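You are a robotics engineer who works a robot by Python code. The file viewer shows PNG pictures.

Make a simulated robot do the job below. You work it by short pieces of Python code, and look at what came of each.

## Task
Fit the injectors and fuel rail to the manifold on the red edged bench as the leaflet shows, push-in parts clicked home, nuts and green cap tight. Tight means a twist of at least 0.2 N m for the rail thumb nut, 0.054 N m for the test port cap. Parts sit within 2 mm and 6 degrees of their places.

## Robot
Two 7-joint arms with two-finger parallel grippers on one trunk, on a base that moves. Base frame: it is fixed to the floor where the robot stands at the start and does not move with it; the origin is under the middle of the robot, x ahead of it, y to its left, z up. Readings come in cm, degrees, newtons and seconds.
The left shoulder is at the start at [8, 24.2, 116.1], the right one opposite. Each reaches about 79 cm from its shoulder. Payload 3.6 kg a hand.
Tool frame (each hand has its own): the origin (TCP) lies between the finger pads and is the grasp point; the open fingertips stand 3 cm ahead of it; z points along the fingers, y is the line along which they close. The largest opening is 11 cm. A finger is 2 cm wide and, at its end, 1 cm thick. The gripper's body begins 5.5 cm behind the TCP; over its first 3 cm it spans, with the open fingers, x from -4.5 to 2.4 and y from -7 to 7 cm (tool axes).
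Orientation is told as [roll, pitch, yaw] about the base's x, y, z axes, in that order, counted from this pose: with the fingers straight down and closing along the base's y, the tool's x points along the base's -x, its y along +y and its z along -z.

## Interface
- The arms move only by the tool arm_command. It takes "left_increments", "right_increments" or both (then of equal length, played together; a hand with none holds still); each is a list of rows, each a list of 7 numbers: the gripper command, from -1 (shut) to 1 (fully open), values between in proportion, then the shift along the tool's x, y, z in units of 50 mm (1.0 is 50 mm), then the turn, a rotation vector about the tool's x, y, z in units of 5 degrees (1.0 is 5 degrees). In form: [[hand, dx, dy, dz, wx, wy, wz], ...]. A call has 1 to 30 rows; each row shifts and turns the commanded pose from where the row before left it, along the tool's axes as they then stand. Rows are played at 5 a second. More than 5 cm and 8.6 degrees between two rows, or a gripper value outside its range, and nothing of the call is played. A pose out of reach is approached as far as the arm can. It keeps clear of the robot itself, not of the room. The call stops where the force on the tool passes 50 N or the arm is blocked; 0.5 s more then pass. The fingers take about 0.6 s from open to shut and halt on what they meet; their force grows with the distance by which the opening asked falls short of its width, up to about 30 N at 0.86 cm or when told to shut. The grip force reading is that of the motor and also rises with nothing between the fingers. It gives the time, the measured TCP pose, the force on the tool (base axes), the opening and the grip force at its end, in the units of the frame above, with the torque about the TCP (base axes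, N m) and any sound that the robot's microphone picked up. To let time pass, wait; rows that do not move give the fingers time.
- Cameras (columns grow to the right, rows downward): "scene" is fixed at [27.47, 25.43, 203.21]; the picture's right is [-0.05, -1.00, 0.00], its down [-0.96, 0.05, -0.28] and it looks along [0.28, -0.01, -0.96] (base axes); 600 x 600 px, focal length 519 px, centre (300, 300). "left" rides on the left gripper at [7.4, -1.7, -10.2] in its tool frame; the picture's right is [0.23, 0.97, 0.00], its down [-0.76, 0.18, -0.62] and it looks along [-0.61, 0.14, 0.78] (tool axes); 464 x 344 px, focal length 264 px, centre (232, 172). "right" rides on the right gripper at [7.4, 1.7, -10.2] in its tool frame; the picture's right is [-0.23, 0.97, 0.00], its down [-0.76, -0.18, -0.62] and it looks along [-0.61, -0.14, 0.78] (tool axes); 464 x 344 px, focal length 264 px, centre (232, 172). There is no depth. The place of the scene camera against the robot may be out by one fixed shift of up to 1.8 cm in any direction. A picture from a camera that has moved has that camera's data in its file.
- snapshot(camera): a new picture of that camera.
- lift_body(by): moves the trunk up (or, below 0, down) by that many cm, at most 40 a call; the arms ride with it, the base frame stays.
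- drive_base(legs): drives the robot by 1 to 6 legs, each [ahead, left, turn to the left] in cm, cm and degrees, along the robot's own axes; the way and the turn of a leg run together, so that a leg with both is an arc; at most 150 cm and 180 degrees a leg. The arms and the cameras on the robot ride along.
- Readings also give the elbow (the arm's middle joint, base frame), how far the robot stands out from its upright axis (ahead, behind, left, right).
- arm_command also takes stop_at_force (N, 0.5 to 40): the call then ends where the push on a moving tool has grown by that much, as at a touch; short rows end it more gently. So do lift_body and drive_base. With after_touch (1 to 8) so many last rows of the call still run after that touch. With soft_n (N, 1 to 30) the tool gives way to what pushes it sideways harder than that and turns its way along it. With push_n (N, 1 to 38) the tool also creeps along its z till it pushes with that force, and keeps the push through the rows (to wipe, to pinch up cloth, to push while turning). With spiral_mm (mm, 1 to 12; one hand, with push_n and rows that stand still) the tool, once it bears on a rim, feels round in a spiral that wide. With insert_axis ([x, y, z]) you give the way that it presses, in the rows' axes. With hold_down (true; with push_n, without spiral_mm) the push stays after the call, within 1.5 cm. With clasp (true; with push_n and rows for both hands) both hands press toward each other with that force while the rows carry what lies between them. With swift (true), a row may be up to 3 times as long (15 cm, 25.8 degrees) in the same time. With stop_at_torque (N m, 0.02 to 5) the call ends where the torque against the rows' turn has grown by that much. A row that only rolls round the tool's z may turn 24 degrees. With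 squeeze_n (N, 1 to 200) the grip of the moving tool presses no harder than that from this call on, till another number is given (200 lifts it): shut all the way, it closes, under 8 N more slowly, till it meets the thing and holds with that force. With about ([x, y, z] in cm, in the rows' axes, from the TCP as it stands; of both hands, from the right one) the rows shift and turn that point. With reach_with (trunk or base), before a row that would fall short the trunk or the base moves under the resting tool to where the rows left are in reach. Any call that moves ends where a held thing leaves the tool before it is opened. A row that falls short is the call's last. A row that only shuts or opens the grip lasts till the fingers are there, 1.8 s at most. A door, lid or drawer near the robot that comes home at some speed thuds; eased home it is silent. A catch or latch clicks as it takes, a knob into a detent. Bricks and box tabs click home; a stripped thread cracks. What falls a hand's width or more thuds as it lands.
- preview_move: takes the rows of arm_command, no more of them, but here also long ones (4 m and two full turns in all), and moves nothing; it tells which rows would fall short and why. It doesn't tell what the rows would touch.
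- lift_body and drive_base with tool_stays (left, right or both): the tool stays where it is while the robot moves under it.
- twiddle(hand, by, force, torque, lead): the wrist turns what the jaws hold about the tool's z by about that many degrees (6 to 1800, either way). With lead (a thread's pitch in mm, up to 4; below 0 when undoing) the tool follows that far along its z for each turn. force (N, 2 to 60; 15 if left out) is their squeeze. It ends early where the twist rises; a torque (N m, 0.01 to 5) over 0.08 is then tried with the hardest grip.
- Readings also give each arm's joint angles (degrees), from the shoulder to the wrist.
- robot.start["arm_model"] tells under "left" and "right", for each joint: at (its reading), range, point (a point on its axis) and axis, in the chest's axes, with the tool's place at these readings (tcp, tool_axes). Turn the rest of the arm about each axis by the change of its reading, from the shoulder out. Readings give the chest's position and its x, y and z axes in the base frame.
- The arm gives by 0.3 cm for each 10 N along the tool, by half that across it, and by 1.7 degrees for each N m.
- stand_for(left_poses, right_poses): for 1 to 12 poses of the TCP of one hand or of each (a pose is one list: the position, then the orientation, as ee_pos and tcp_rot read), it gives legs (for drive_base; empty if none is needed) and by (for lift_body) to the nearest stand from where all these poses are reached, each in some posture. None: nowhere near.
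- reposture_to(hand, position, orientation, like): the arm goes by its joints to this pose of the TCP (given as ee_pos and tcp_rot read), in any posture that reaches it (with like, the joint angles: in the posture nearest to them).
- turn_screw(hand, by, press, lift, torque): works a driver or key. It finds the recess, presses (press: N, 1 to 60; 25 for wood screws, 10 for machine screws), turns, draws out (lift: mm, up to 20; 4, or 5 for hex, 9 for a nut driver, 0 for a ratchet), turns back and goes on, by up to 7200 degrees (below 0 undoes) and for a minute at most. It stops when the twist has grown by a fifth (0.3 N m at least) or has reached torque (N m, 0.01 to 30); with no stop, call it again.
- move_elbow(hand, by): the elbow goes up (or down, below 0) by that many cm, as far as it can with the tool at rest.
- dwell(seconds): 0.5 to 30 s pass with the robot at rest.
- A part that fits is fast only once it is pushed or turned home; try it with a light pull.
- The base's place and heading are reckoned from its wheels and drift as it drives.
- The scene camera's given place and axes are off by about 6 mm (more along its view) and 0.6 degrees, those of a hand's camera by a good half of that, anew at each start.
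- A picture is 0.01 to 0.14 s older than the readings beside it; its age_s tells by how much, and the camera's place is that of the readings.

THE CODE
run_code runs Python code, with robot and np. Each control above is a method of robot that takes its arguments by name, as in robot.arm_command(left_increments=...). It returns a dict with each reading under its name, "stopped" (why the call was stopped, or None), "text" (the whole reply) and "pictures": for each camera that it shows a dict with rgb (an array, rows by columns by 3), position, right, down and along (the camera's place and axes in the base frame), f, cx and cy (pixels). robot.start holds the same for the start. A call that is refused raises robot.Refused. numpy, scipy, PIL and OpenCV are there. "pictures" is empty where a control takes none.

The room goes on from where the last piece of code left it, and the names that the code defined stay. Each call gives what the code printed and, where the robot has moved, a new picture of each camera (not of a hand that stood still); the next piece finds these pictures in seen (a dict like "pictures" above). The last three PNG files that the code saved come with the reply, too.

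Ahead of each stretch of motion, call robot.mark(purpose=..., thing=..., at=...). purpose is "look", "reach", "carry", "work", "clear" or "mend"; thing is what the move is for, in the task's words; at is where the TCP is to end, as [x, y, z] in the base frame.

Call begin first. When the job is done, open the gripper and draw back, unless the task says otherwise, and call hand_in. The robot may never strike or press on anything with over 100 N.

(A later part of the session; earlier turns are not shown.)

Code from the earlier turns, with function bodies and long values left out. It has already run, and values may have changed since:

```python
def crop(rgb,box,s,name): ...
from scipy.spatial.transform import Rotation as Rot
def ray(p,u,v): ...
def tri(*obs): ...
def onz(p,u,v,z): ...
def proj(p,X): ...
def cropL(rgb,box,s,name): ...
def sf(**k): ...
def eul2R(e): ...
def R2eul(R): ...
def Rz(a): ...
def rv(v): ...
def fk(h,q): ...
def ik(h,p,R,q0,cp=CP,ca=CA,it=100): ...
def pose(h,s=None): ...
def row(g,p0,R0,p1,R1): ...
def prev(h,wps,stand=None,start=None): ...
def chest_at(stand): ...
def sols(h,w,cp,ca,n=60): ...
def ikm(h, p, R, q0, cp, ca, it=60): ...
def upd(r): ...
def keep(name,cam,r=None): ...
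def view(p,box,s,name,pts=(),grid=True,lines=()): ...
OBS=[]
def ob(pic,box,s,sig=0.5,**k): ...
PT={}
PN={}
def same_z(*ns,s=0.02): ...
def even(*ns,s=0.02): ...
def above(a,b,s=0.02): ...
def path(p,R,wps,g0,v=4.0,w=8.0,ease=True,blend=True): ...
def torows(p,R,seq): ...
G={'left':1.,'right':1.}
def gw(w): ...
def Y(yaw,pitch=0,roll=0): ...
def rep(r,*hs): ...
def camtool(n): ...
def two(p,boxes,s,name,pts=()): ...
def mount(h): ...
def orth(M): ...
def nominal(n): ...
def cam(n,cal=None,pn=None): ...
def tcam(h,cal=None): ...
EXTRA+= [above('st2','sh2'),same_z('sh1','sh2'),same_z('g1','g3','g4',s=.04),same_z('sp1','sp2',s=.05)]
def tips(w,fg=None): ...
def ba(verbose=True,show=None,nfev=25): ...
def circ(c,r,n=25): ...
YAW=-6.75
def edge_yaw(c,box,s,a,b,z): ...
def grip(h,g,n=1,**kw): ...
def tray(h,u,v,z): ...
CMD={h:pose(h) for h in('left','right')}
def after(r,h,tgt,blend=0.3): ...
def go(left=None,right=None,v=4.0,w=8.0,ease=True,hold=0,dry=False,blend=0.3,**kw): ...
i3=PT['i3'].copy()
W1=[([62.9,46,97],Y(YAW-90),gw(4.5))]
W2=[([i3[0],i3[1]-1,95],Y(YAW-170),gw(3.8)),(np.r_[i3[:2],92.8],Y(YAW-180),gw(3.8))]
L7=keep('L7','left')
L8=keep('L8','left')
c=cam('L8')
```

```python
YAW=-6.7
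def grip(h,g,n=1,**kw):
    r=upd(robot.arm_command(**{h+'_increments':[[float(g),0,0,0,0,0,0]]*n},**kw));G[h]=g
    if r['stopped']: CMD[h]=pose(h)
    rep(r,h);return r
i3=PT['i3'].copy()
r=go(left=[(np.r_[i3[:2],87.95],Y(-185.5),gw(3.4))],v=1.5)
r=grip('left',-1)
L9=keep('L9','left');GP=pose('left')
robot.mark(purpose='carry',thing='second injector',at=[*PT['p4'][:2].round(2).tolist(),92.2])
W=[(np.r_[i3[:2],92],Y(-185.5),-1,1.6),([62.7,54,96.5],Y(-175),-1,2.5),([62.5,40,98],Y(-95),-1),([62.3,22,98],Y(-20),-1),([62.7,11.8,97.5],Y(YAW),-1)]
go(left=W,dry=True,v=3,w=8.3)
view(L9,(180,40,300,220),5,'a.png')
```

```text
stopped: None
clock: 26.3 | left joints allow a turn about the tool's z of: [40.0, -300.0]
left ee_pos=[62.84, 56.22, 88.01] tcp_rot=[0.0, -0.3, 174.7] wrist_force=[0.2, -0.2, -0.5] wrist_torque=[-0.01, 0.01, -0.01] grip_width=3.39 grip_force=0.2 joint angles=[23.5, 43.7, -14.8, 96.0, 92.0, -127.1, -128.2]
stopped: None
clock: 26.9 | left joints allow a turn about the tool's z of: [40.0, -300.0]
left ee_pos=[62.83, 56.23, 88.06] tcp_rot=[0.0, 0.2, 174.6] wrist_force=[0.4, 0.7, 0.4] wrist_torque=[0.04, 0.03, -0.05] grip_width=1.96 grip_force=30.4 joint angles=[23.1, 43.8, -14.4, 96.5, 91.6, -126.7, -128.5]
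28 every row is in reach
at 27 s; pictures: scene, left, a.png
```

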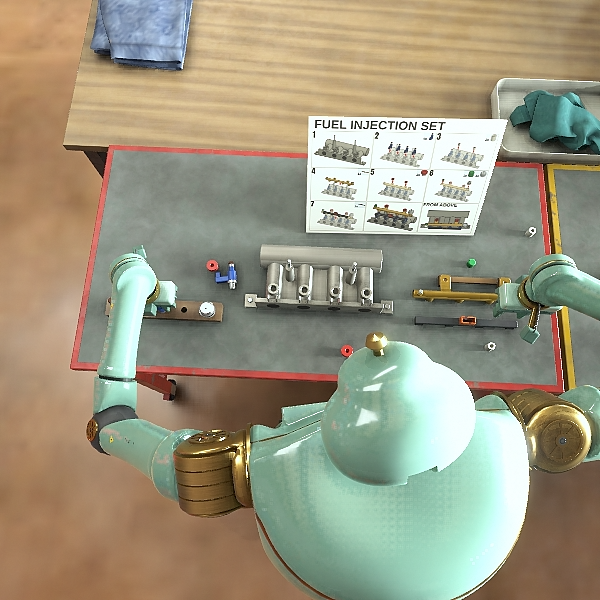

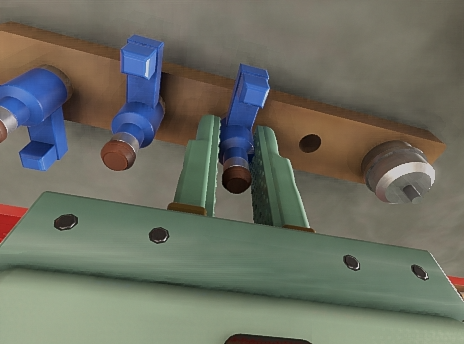

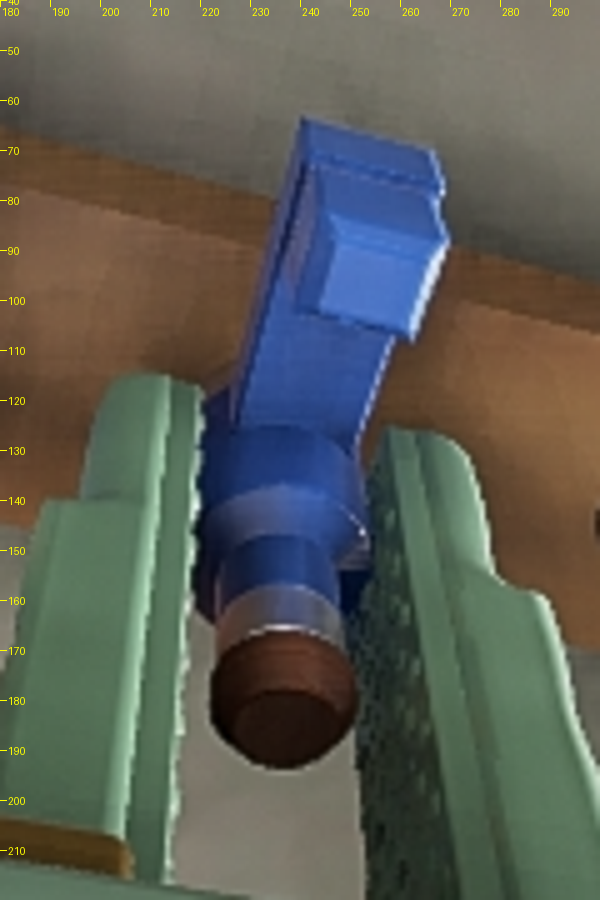

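```python
r=go(left=W,v=3,w=8.3)
L10=keep('L10','left');c=cam('L10')
view(L10,(90,20,400,200),4.3,'a.png',pts=[proj(c,PT[n]) for n in ['p4','p3','p2','boltR','h4','h3','st2','sh2']])
view(L10,(180,40,300,220),5,'b.png')
```

```text
stopped: None
clock: 33.0 | left joints allow a turn about the tool's z of: [300.0, -60.0]
left ee_pos=[62.67, 11.39, 97.48] tcp_rot=[0.0, 0.1, -6.6] wrist_force=[0.1, 0.4, -0.9] wrist_torque=[0.0, 0.02, 0.01] grip_width=1.96 grip_force=29.9 joint angles=[76.9, 3.8, -82.7, 90.8, 111.0, -118.0, 114.7]
at 33 s; pictures: scene, left, a.png, b.png
```

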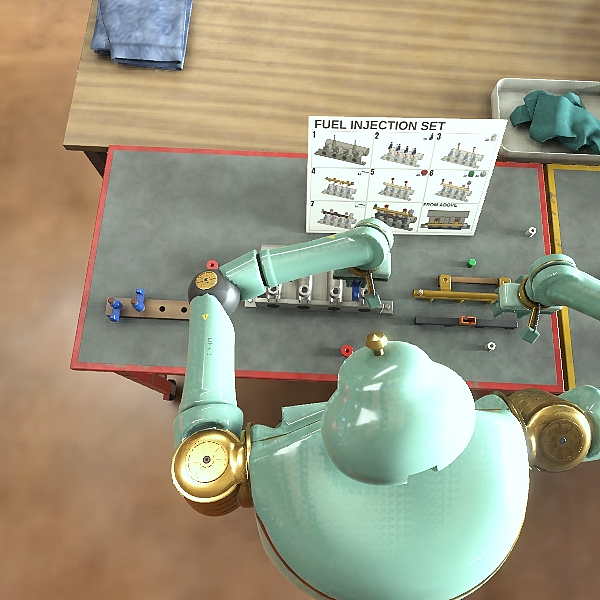

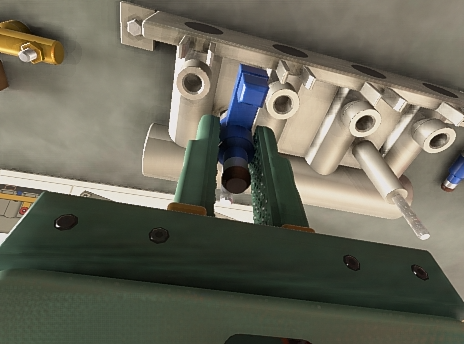

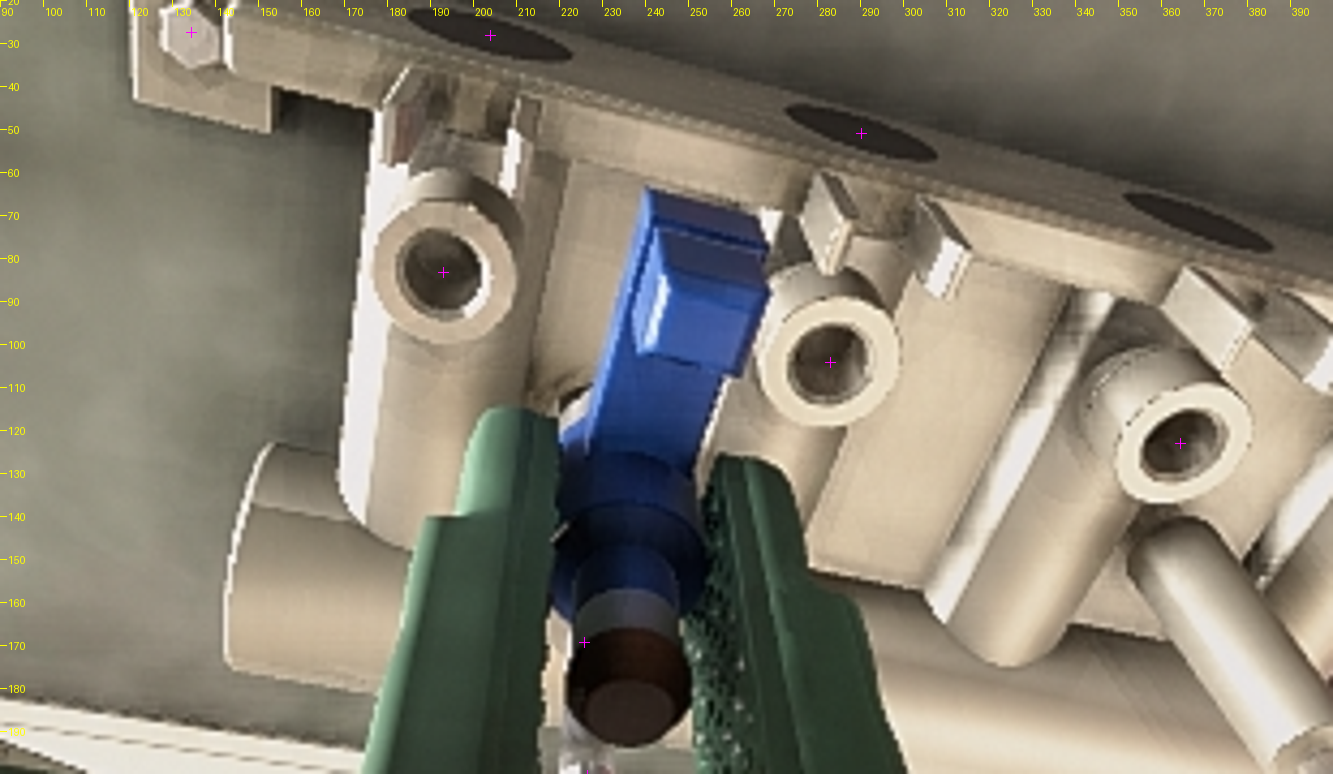

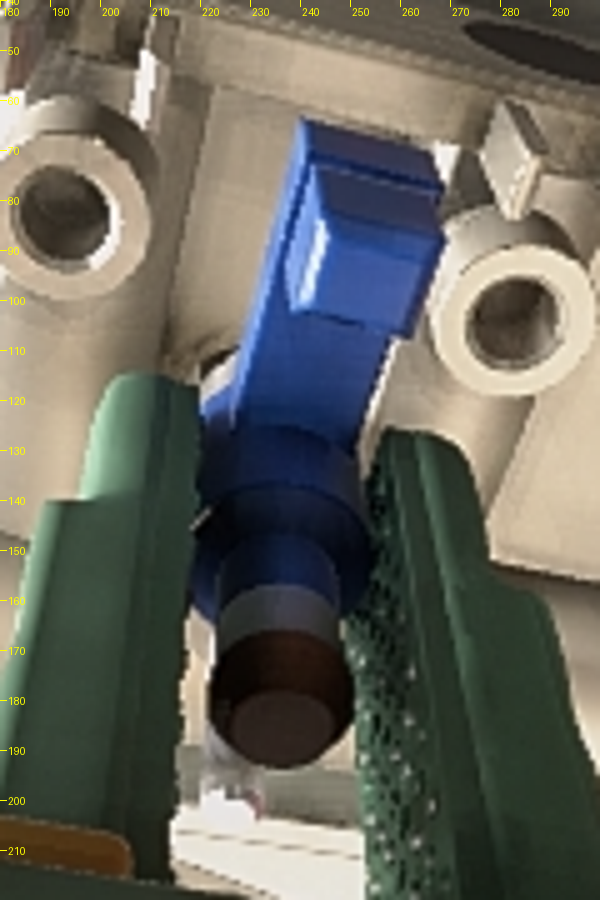

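```python
ob('L10',(90,20),4.3,p4=(445,271),p3=(829,361),p2=(1183,442),h4=(490,35),h3=(862,132),h2=(1198,222),boltR=(189,34))
ba(show=['p1','p2','p3','p4'])
def inhand(box,s,topxy,plugxy,zt):
    top=tray('left',box[0]+topxy[0]/s,box[1]+topxy[1]/s,zt);pl=tray('left',box[0]+plugxy[0]/s,box[1]+plugxy[1]/s,zt+2.39)
    print('top',top,'plug',pl,'yaw',np.degrees(np.arctan2(pl[1],pl[0]-top[0])));return top,pl
top,pl=inhand((180,40),5,(281,728),(369,287),-1.29)
print(edge_yaw(tcam('left'),(180,40),5,(235,425),(300,165),2.4),edge_yaw(tcam('left'),(180,40),5,(357,445),(392,340),2.4))
def sync(h,pic=None):
    p,R=pose(h)
    if pic is not None:
        t=nominal(pic)[2];p=t+PN.get(pic,np.zeros(6))[:3]
    CMD[h]=(p,R);return p
print(sync('left','L10'),pose('left')[0])
off=np.array([top[0],0,0]);Rp=Y(YAW)
T4=PT['p4']-Rp@off
r=go(left=[([T4[0],T4[1],96],Rp,-1),([T4[0],T4[1],94.4],Rp,-1,1.0)],v=1.8,blend=0.5)
print(T4)
L11=keep('L11','left');c=cam('L11');print(nominal('L11')[2])
view(L11,(130,10,380,200),5,'a.png',pts=[proj(c,PT[n]) for n in ['p4','p3','p2','boltR','h4','h3']])
```

```text
left [-0.23 -0.21 -0.35  0.01  0.28 -0.08] [0.03 0.1  0.13 0.1  0.07 0.07]
right [ 0.03 -0.39 -0.17  0.1   0.03  0.35] [0.03 0.1  0.13 0.1  0.09 0.07]
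fing [-0.016, 0.034, 0.018] [0.01 0.16 0.01] chi2 140.3 262
p1 [64.78 29.69 88.16] [0.05 0.04 0.17]
p2 [63.94 22.54 88.16] [0.04 0.03 0.17]
p3 [63.1  15.39 88.16] [0.04 0.03 0.17]
p4 [62.26  8.25 88.16] [0.05 0.04 0.17]
top [-0.07  0.04 -1.29] plug [3.26 0.08 1.1 ] yaw 1.4215327532713122
(-0.1, array([ 0.91, -0.66,  2.4 ]), array([ 3.77, -0.66,  2.4 ])) (0.7, array([0.98, 0.7 , 2.4 ]), array([2.25, 0.72, 2.4 ]))
[62.72 11.41 97.5 ] [62.67 11.39 97.48]
stopped: None
clock: 34.4 | left joints allow a turn about the tool's z of: [290.0, -60.0]
left ee_pos=[62.34, 8.42, 94.27] tcp_rot=[0.4, -0.4, -6.6] wrist_force=[0.5, -0.6, -1.2] wrist_torque=[0.0, 0.01, 0.0] grip_width=1.96 grip_force=29.9 joint angles=[72.6, -2.0, -83.5, 84.3, 104.5, -116.3, 113.0]
[62.18  8.26 88.16]
[62.35  8.36 94.27]
at 34 s; pictures: scene, left, a.png
```

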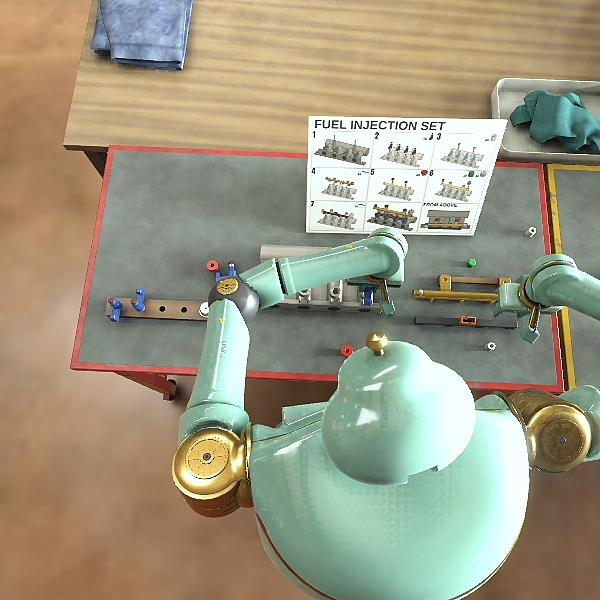

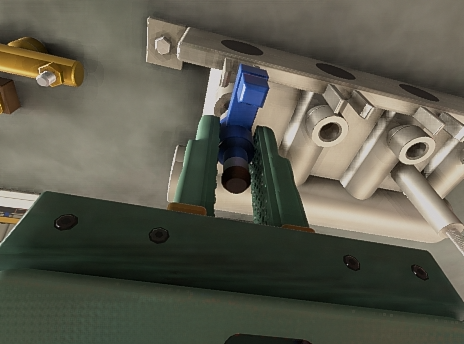

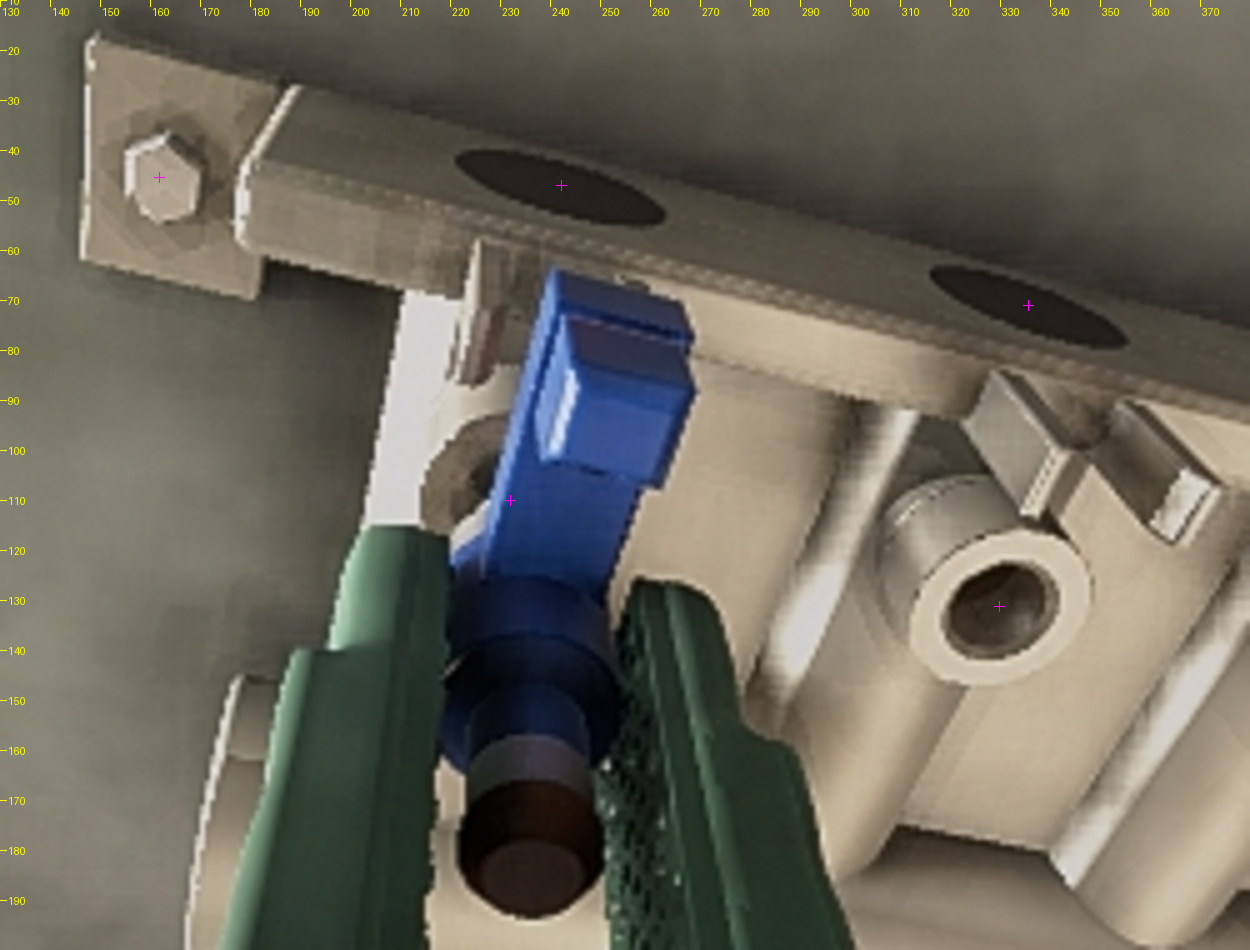

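```python
sync('left','L11');Rp=Y(-6.3)
r=go(left=[([T4[0],T4[1],94.05],Rp,-1,0.25),([T4[0],T4[1],92.3],Rp,-1,0.3)],ease=False,stop_at_force=7)
```

```text
stopped: stopped in row 7 (left hand): the force on the tool changed by as much as was asked; the commanded pose now lies on the row's line, as far along as the tool got
clock: 36.3 | left joints allow a turn about the tool's z of: [290.0, -60.0] | stopped in row 7 (left hand): the force on the tool changed by as much as was asked; the commanded pose now lies on the row's line, as far along as the tool got
left ee_pos=[62.19, 8.28, 93.34] tcp_rot=[-0.3, -0.2, -6.6] wrist_force=[0.8, 0.1, 0.8] wrist_torque=[0.01, -0.03, 0.0] grip_width=1.96 grip_force=29.9 joint angles=[71.4, -1.7, -83.6, 84.2, 102.9, -114.9, 111.8]
at 36 s; pictures: scene, left
```

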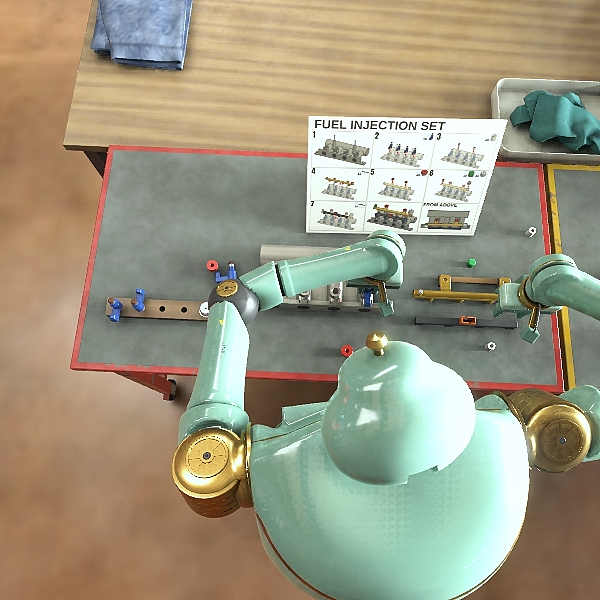

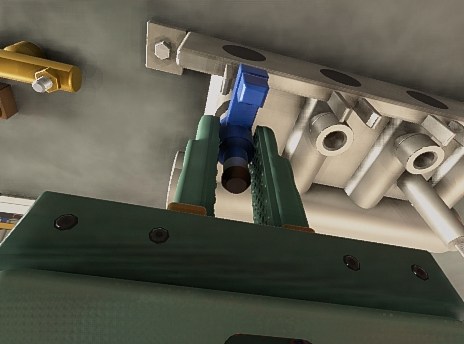

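```python
c6=cam('L6');c7=cam('L7')
def P6(x,y,z): return onz(c6,225+x/8,60+y/8,z)
def P7(x,y,z): return onz(c7,190+x/7.5,55+y/7.5,z)
# arm corners on its upper face, both views
a1,e=tri((c6,225+634/8,60+652/8),(c7,190+768/7.5,55+393/7.5));print('arm corner',a1,e)
a2,e=tri((c6,225+618/8,60+718/8),(c7,190+858/7.5,55+399/7.5));print('arm corner2',a2,e)
for z in (83.4,):
    print('nozzle tip',P6(363,470,z),P7(566,635,z),'collar bottom',P6(352,580,z),'top',P7(1045,665,z),'body top',P7(880,655,z))
print('bench', tri((cam('L6'),90+1008/4.3,20+78/4.3),(cam('L3'),120+0/6,30+35/6)))
L12=keep('L12','left');c=cam('L12')
view(L12,(180,40,300,220),6,'a.png',lines=[proj(c,circ(PT['p4'],1.3))])
```

```text
arm corner [68.93 43.63 83.48] [0.05 0.05]
arm corner2 [70.05 43.71 83.47] [0. 0.]
nozzle tip [66.79 39.48 83.4 ] [67.01 39.75 83.4 ] collar bottom [68.37 39.66 83.4 ] top [73.85 40.04 83.4 ] body top [71.48 39.94 83.4 ]
bench (array([59.32, 42.79, 82.54]), array([0.22, 0.22]))
at 36 s; pictures: a.png
```

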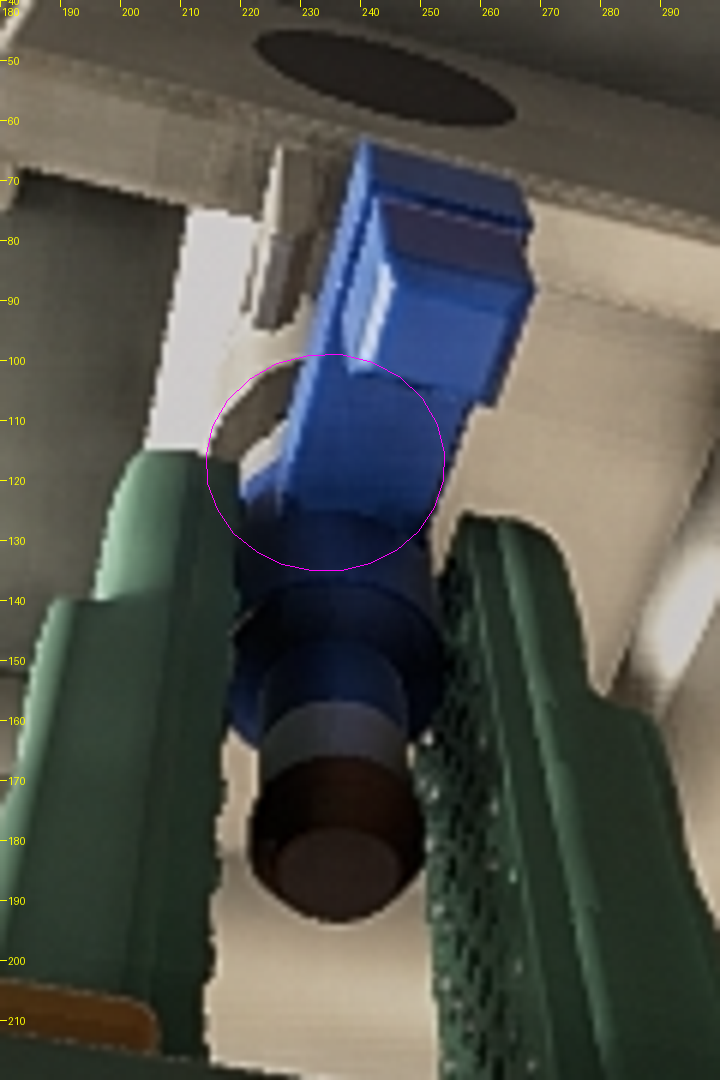

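```python
robot.mark(purpose='work',thing='press second injector home',at=[62.2,8.26,92.35])
def press(h,N,n=8,**kw):
    r=upd(robot.arm_command(**{h+'_increments':[[float(G[h]),0,0,0,0,0,0]]*n},push_n=N,**kw));CMD[h]=pose(h);rep(r,h);return r
r=press('left',20,8)
L13=keep('L13','left');c=cam('L13')
view(L13,(180,40,300,220),6,'a.png',lines=[proj(c,circ(PT['p4'],1.3))])
```

```text
stopped: None
clock: 38.0 | left joints allow a turn about the tool's z of: [280.0, -60.0] | heard: snap
left ee_pos=[62.33, 8.21, 92.42] tcp_rot=[-0.3, -0.1, -6.0] wrist_force=[2.1, -1.3, 20.6] wrist_torque=[0.13, -0.06, 0.07] grip_width=1.95 grip_force=29.9 joint angles=[70.2, -2.0, -83.9, 82.6, 101.2, -113.7, 110.7]
at 38 s; pictures: scene, left, a.png
```

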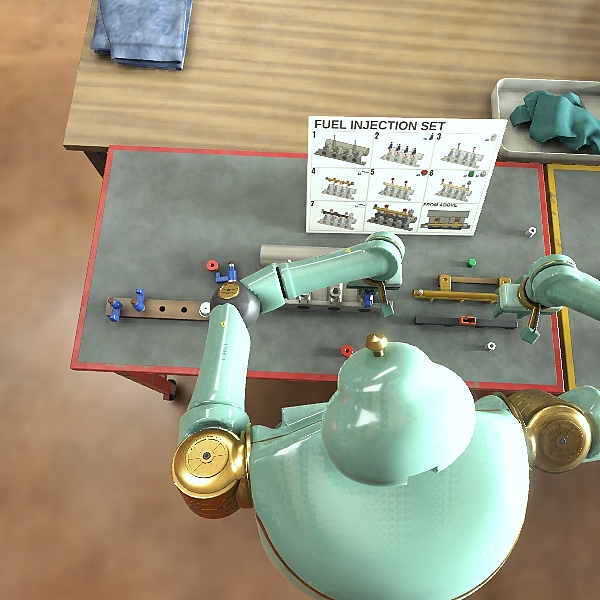

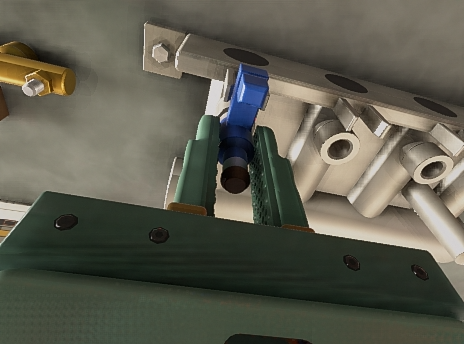

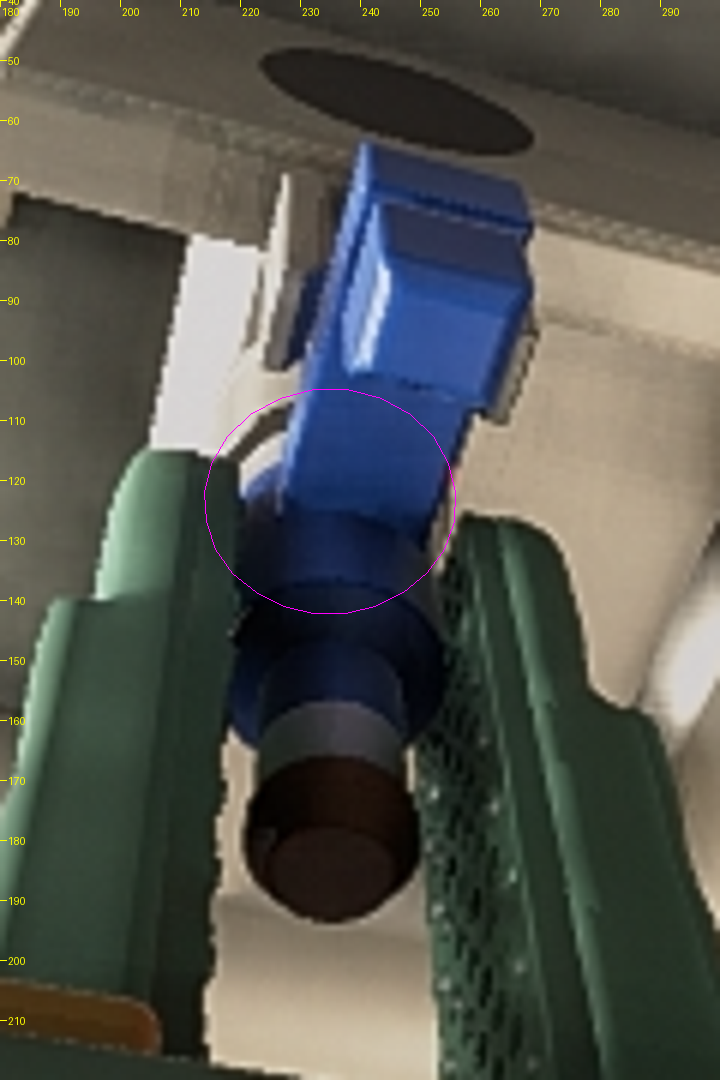

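```python
def step(h,d,n=1,hold=2,**kw):
    g=float(G[h]);rows=[[g,*(np.array(d)/5/n).tolist(),0,0,0]]*n+[[g,0,0,0,0,0,0]]*hold
    r=upd(robot.arm_command(**{h+'_increments':rows},**kw));CMD[h]=pose(h);rep(r,h);return r
robot.mark(purpose='work',thing='light pull on second injector',at=[62.3,8.2,92.55])
r=step('left',[0,0,-0.2],hold=3)
```

```text
stopped: None
clock: 38.9 | left joints allow a turn about the tool's z of: [280.0, -60.0]
left ee_pos=[62.33, 8.22, 92.42] tcp_rot=[-0.4, 0.0, -6.0] wrist_force=[3.5, -4.4, 10.9] wrist_torque=[0.06, -0.09, 0.09] grip_width=1.95 grip_force=30.1 joint angles=[70.3, -1.9, -83.9, 82.9, 101.3, -113.6, 110.8]
at 39 s; pictures: scene
```

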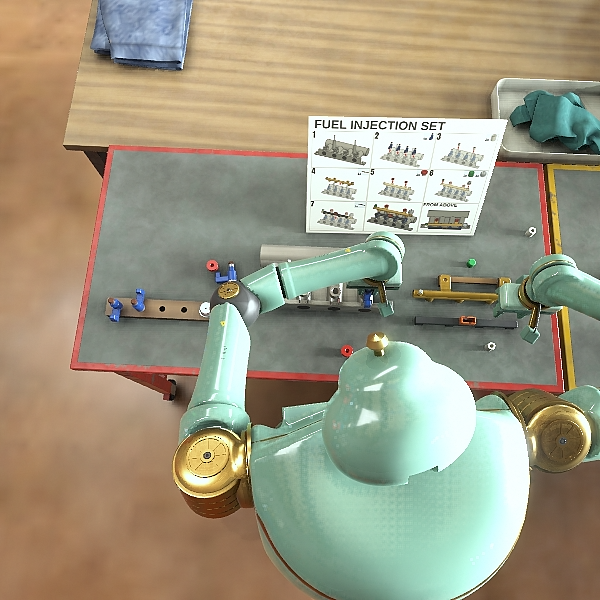

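```python
r=step('left',[0,0,-0.32],hold=3)
```

```text
stopped: None
clock: 39.8 | left joints allow a turn about the tool's z of: [280.0, -60.0]
left ee_pos=[62.33, 8.22, 92.42] tcp_rot=[-0.3, 0.0, -6.0] wrist_force=[4.5, -2.4, 5.2] wrist_torque=[0.02, -0.14, 0.05] grip_width=1.95 grip_force=30.0 joint angles=[70.4, -1.9, -84.0, 82.9, 101.3, -113.6, 110.9]
at 40 s; pictures: scene
```

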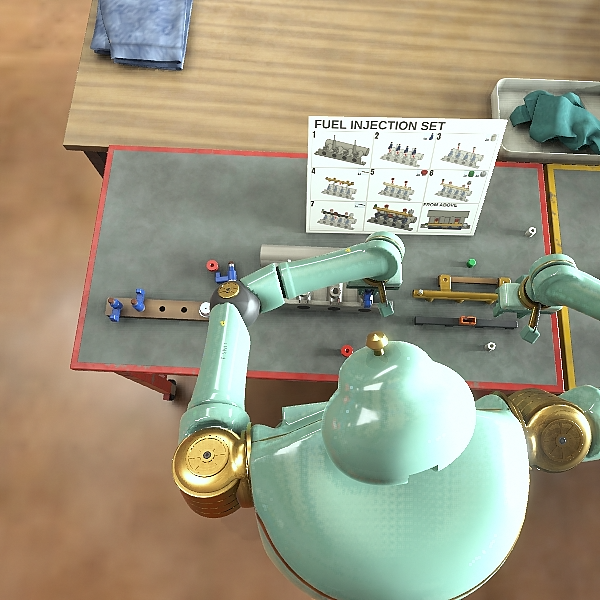

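```python
r=step('left',[0,0,-0.35],hold=3)
```

```text
stopped: None
clock: 40.7 | left joints allow a turn about the tool's z of: [280.0, -60.0]
left ee_pos=[62.33, 8.22, 92.42] tcp_rot=[-0.3, 0.0, -6.0] wrist_force=[3.3, -3.3, -1.9] wrist_torque=[-0.03, -0.18, 0.06] grip_width=1.95 grip_force=30.2 joint angles=[70.4, -1.8, -84.1, 83.1, 101.4, -113.6, 111.0]
at 41 s; pictures: scene
```

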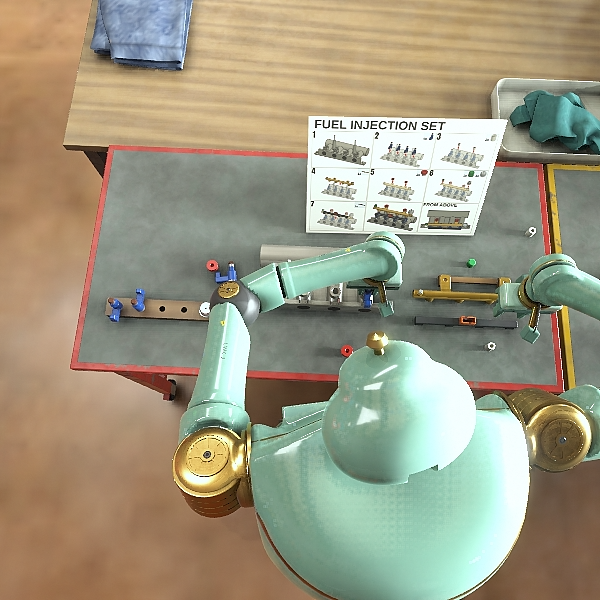

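```python
robot.mark(purpose='clear',thing='second injector',at=[62.3,8.2,98])
r=grip('left',gw(3.6))
sync('left');p=CMD['left'][0]
r=go(left=[(np.r_[p[:2],98.3],Y(YAW),gw(3.8))],v=2.2)
L14=keep('L14','left')
i2=PT['i2'].copy()
robot.mark(purpose='reach',thing='third injector',at=[*i2[:2].round(2).tolist(),87.95])
W=[([62.5,22,98.6],Y(-40),gw(3.8)),([62.8,45,98],Y(-120),gw(3.8)),([i2[0],i2[1]-1,95],Y(-175),gw(3.8)),(np.r_[i2[:2],92.8],Y(-186.6),gw(3.8),1.5)]
r=go(left=W,w=8.3,blend=1)
L15=keep('L15','left')
c=cam('L14');view(L14,(150,20,400,200),5,'a.png',pts=[proj(c,PT[n]) for n in ['p3','p2']]+[proj(c,PT['p4']+[0,0,5.48]),proj(c,PT['p4']+[0,0,3.09]+Rz(YAW)@[-3.33,0,0])])
c=cam('L15');view(L15,(100,20,400,180),4.3,'b.png',pts=[proj(c,PT[n]) for n in ['i1','i2','g2','g1','k4']])
```

```text
stopped: None
clock: 42.1 | left joints allow a turn about the tool's z of: [280.0, -60.0]
left ee_pos=[62.32, 8.18, 92.26] tcp_rot=[-0.3, 0.0, -6.0] wrist_force=[0.4, -1.0, -0.4] wrist_torque=[0.01, -0.01, -0.01] grip_width=3.58 grip_force=0.1 joint angles=[70.4, -2.1, -84.1, 82.7, 101.3, -113.6, 110.9]
stopped: None
clock: 43.5 | left joints allow a turn about the tool's z of: [300.0, -60.0]
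left ee_pos=[62.17, 8.22, 98.47] tcp_rot=[0.1, 0.2, -6.9] wrist_force=[0.8, -0.3, 0.1] wrist_torque=[0.01, 0.0, 0.01] grip_width=3.78 grip_force=0.1 joint angles=[78.7, -1.7, -83.3, 86.5, 112.5, -118.2, 116.1]
stopped: None
clock: 48.5 | left joints allow a turn about the tool's z of: [50.0, -310.0]
left ee_pos=[63.7, 61.6, 92.95] tcp_rot=[-0.2, 0.1, 172.7] wrist_force=[0.0, -0.1, -0.6] wrist_torque=[-0.01, -0.02, 0.01] grip_width=3.78 grip_force=0.0 joint angles=[27.6, 46.9, -8.3, 92.6, 100.9, -137.0, -130.7]
at 49 s; pictures: scene, left, a.png, b.png
```

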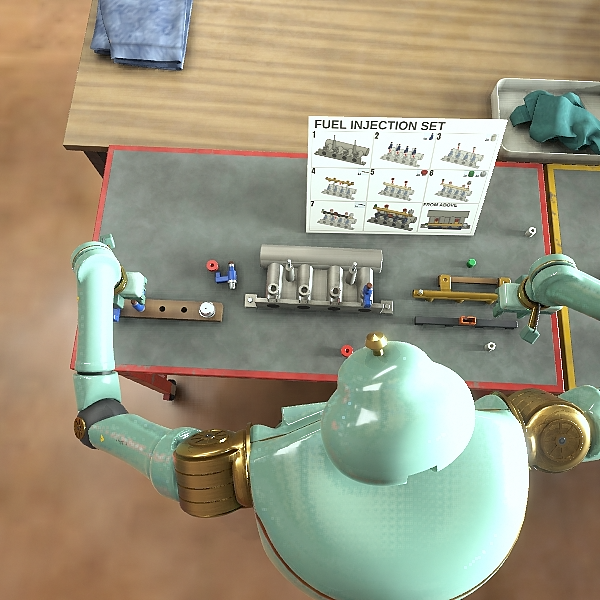

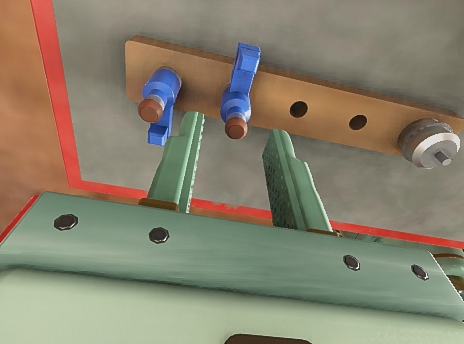

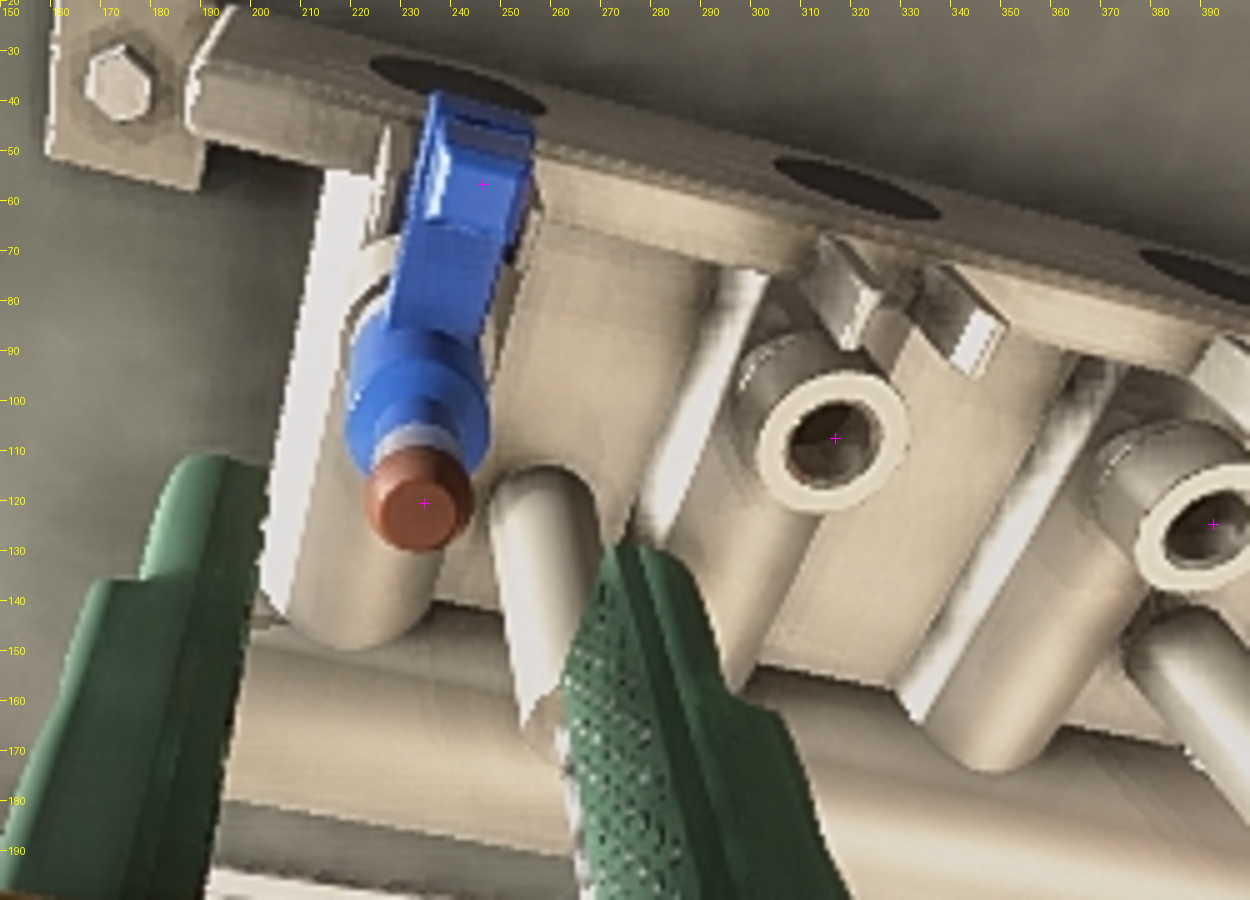

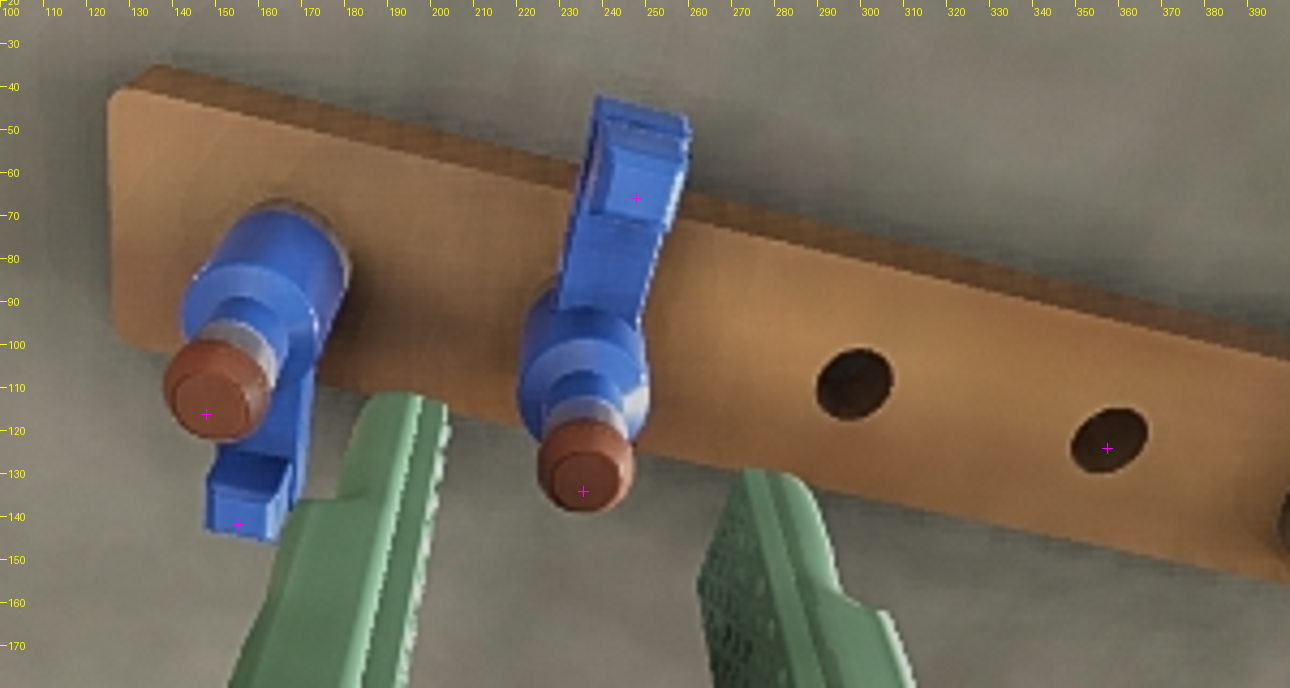

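```python
ob('L14',(150,20),5,p3=(833,442),t4=(420,511),u4=(476,188),boltR=(118,86),h3=(857,189))
ob('L15',(100,20),4.3,i2=(584,481),i1=(208,408),g2=(638,190),g1=(236,519),k4=(1109,440),k3=(855,384))
ba(verbose=False);print(PN['L15'],PT['i2'])
sync('left','L15');i2=PT['i2'].copy()
r=go(left=[(np.r_[i2[:2],91.5],Y(-186.6),gw(3.7)),(np.r_[i2[:2],88.0],Y(-186.6),gw(3.4))],v=1.5,blend=0.5)
r=grip('left',-1);zt=-(PT['i2'][2]-pose('left')[0][2])
P3=PT['p3'].copy()
robot.mark(purpose='carry',thing='third injector',at=[*P3[:2].round(2).tolist(),92.3])
W=[(np.r_[i2[:2],92],Y(-186.6),-1,1.6),([63.2,58,96.5],Y(-170),-1,2.5),([62.7,42,97.5],Y(-95),-1),([62.8,25,97.5],Y(-25),-1),([P3[0],P3[1]+1,96.5],Y(YAW),-1),([P3[0],P3[1],95],Y(YAW),-1,1.5)]
r=go(left=W,v=3,w=8.3,blend=1)
L16=keep('L16','left');c=cam('L16')
view(L16,(100,10,400,200),4.4,'a.png',pts=[proj(c,PT[n]) for n in ['p3','p2','p1','h4','h3','h2']])
view(L16,(180,40,300,220),5,'b.png')
```

```text
[-0.05  0.    0.02 -0.02  0.02 -0.02] [63.49 61.53 89.31]
stopped: None
clock: 50.2 | left joints allow a turn about the tool's z of: [30.0, -310.0]
left ee_pos=[63.5, 61.49, 87.93] tcp_rot=[0.1, -0.4, 173.6] wrist_force=[-0.6, 0.2, 0.4] wrist_torque=[0.05, -0.03, 0.0] grip_width=3.4 grip_force=0.0 joint angles=[24.1, 41.2, -5.7, 87.9, 89.0, -129.8, -139.7]
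stopped: None
clock: 51.0 | left joints allow a turn about the tool's z of: [30.0, -310.0]
left ee_pos=[63.53, 61.49, 87.97] tcp_rot=[0.1, -0.4, 173.6] wrist_force=[-0.4, 0.3, -0.6] wrist_torque=[-0.02, 0.03, 0.0] grip_width=1.97 grip_force=29.9 joint angles=[24.2, 41.2, -5.7, 87.9, 89.1, -129.9, -139.6]
stopped: None
clock: 57.1 | left joints allow a turn about the tool's z of: [300.0, -60.0]
left ee_pos=[63.36, 15.59, 95.39] tcp_rot=[-0.4, 0.1, -6.5] wrist_force=[0.7, -0.7, -1.1] wrist_torque=[-0.05, 0.02, -0.01] grip_width=1.97 grip_force=29.7 joint angles=[71.2, 10.6, -79.1, 94.7, 107.3, -120.0, 111.4]
at 57 s; pictures: scene, left, a.png, b.png
```

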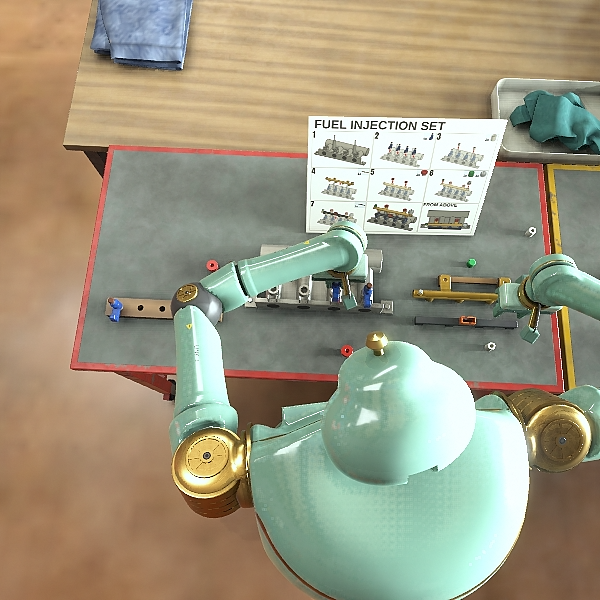

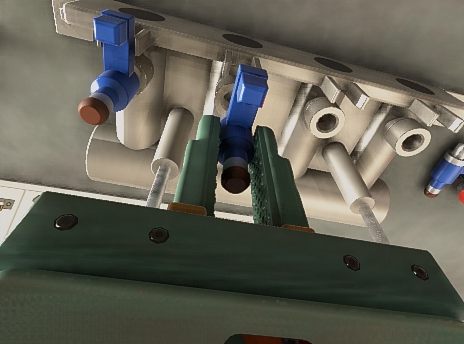

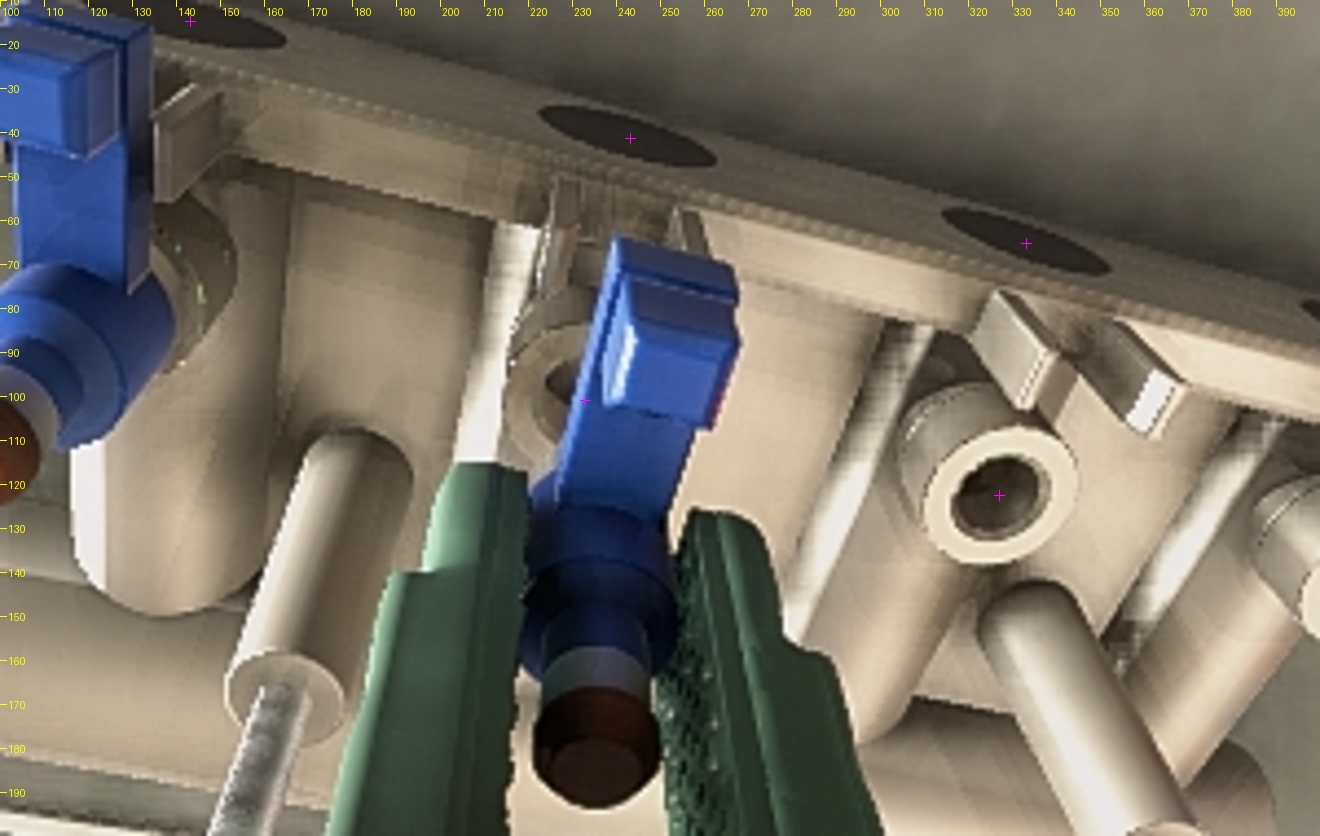

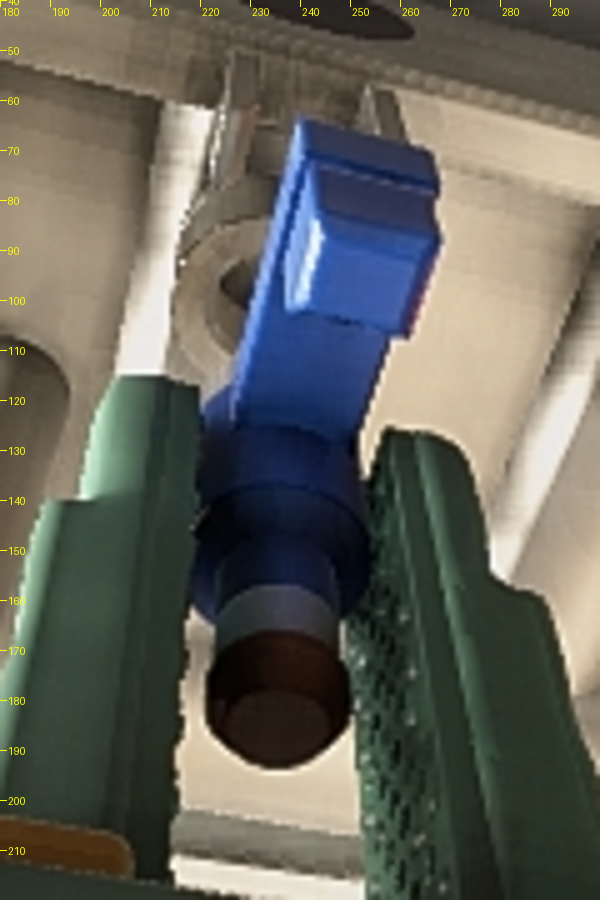

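```python
ob('L16',(100,10),4.4,p2=(1000,495),h3=(628,136),h2=(1026,241))
ba(verbose=False)
top,pl=inhand((180,40),5,(279,728),(366,287),zt)
def seat_inj(port,pic,top,zt,name,yaw=-6.5):
    sync('left',pic);Rp=Y(yaw);T=PT[port]-Rp@np.array([top[0],0,0]);zs=PT[port][2]+5.48+zt;print('target',T,'seat z',zs)
    r=go(left=[([T[0],T[1],zs+1.8],Rp,-1,0.6),([T[0],T[1],zs+0.2],Rp,-1,0.3)],ease=False,stop_at_force=6)
    z=pose('left')[0][2]
    if z>zs+1.25: print('on the rim?');return False
    robot.mark(purpose='work',thing='press '+name+' home and pull lightly',at=[*T[:2].round(2).tolist(),round(zs,2)])
    r=press('left',20,7)
    if abs(pose('left')[0][2]-zs)>0.25: return False
    r=step('left',[0,0,-0.9],n=2,hold=3);return True
ok=seat_inj('p3','L16',top,zt,'third injector');print(ok)
```

```text
top [-0.04  0.02 -1.34] plug [3.25 0.05 1.05] yaw 0.8991060831509321
target [63.08 15.39 88.15] seat z 92.2899983735386
stopped: stopped in row 7 (left hand): the force on the tool changed by as much as was asked; the commanded pose now lies on the row's line, as far along as the tool got
clock: 59.0 | left joints allow a turn about the tool's z of: [290.0, -60.0] | stopped in row 7 (left hand): the force on the tool changed by as much as was asked; the commanded pose now lies on the row's line, as far along as the tool got
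left ee_pos=[63.03, 15.31, 93.39] tcp_rot=[0.3, -0.2, -6.6] wrist_force=[1.3, 0.3, 0.5] wrist_torque=[0.0, -0.04, -0.01] grip_width=1.97 grip_force=30.0 joint angles=[69.2, 10.1, -80.2, 94.1, 104.0, -118.5, 110.6]
stopped: None
clock: 60.5 | left joints allow a turn about the tool's z of: [280.0, -60.0] | heard: snap
left ee_pos=[63.1, 15.39, 92.38] tcp_rot=[0.2, -0.3, -6.5] wrist_force=[3.1, 1.1, 20.0] wrist_torque=[0.06, -0.02, 0.04] grip_width=1.97 grip_force=30.5 joint angles=[67.8, 9.9, -80.4, 93.1, 101.6, -117.2, 109.0]
stopped: None
clock: 61.6 | left joints allow a turn about the tool's z of: [290.0, -60.0]
left ee_pos=[63.11, 15.39, 92.38] tcp_rot=[0.0, -0.4, -6.4] wrist_force=[1.9, 0.4, -1.4] wrist_torque=[0.0, -0.16, 0.01] grip_width=1.97 grip_force=30.2 joint angles=[68.1, 10.1, -80.6, 93.4, 101.8, -117.1, 109.3]
True
at 62 s; pictures: scene, left
```

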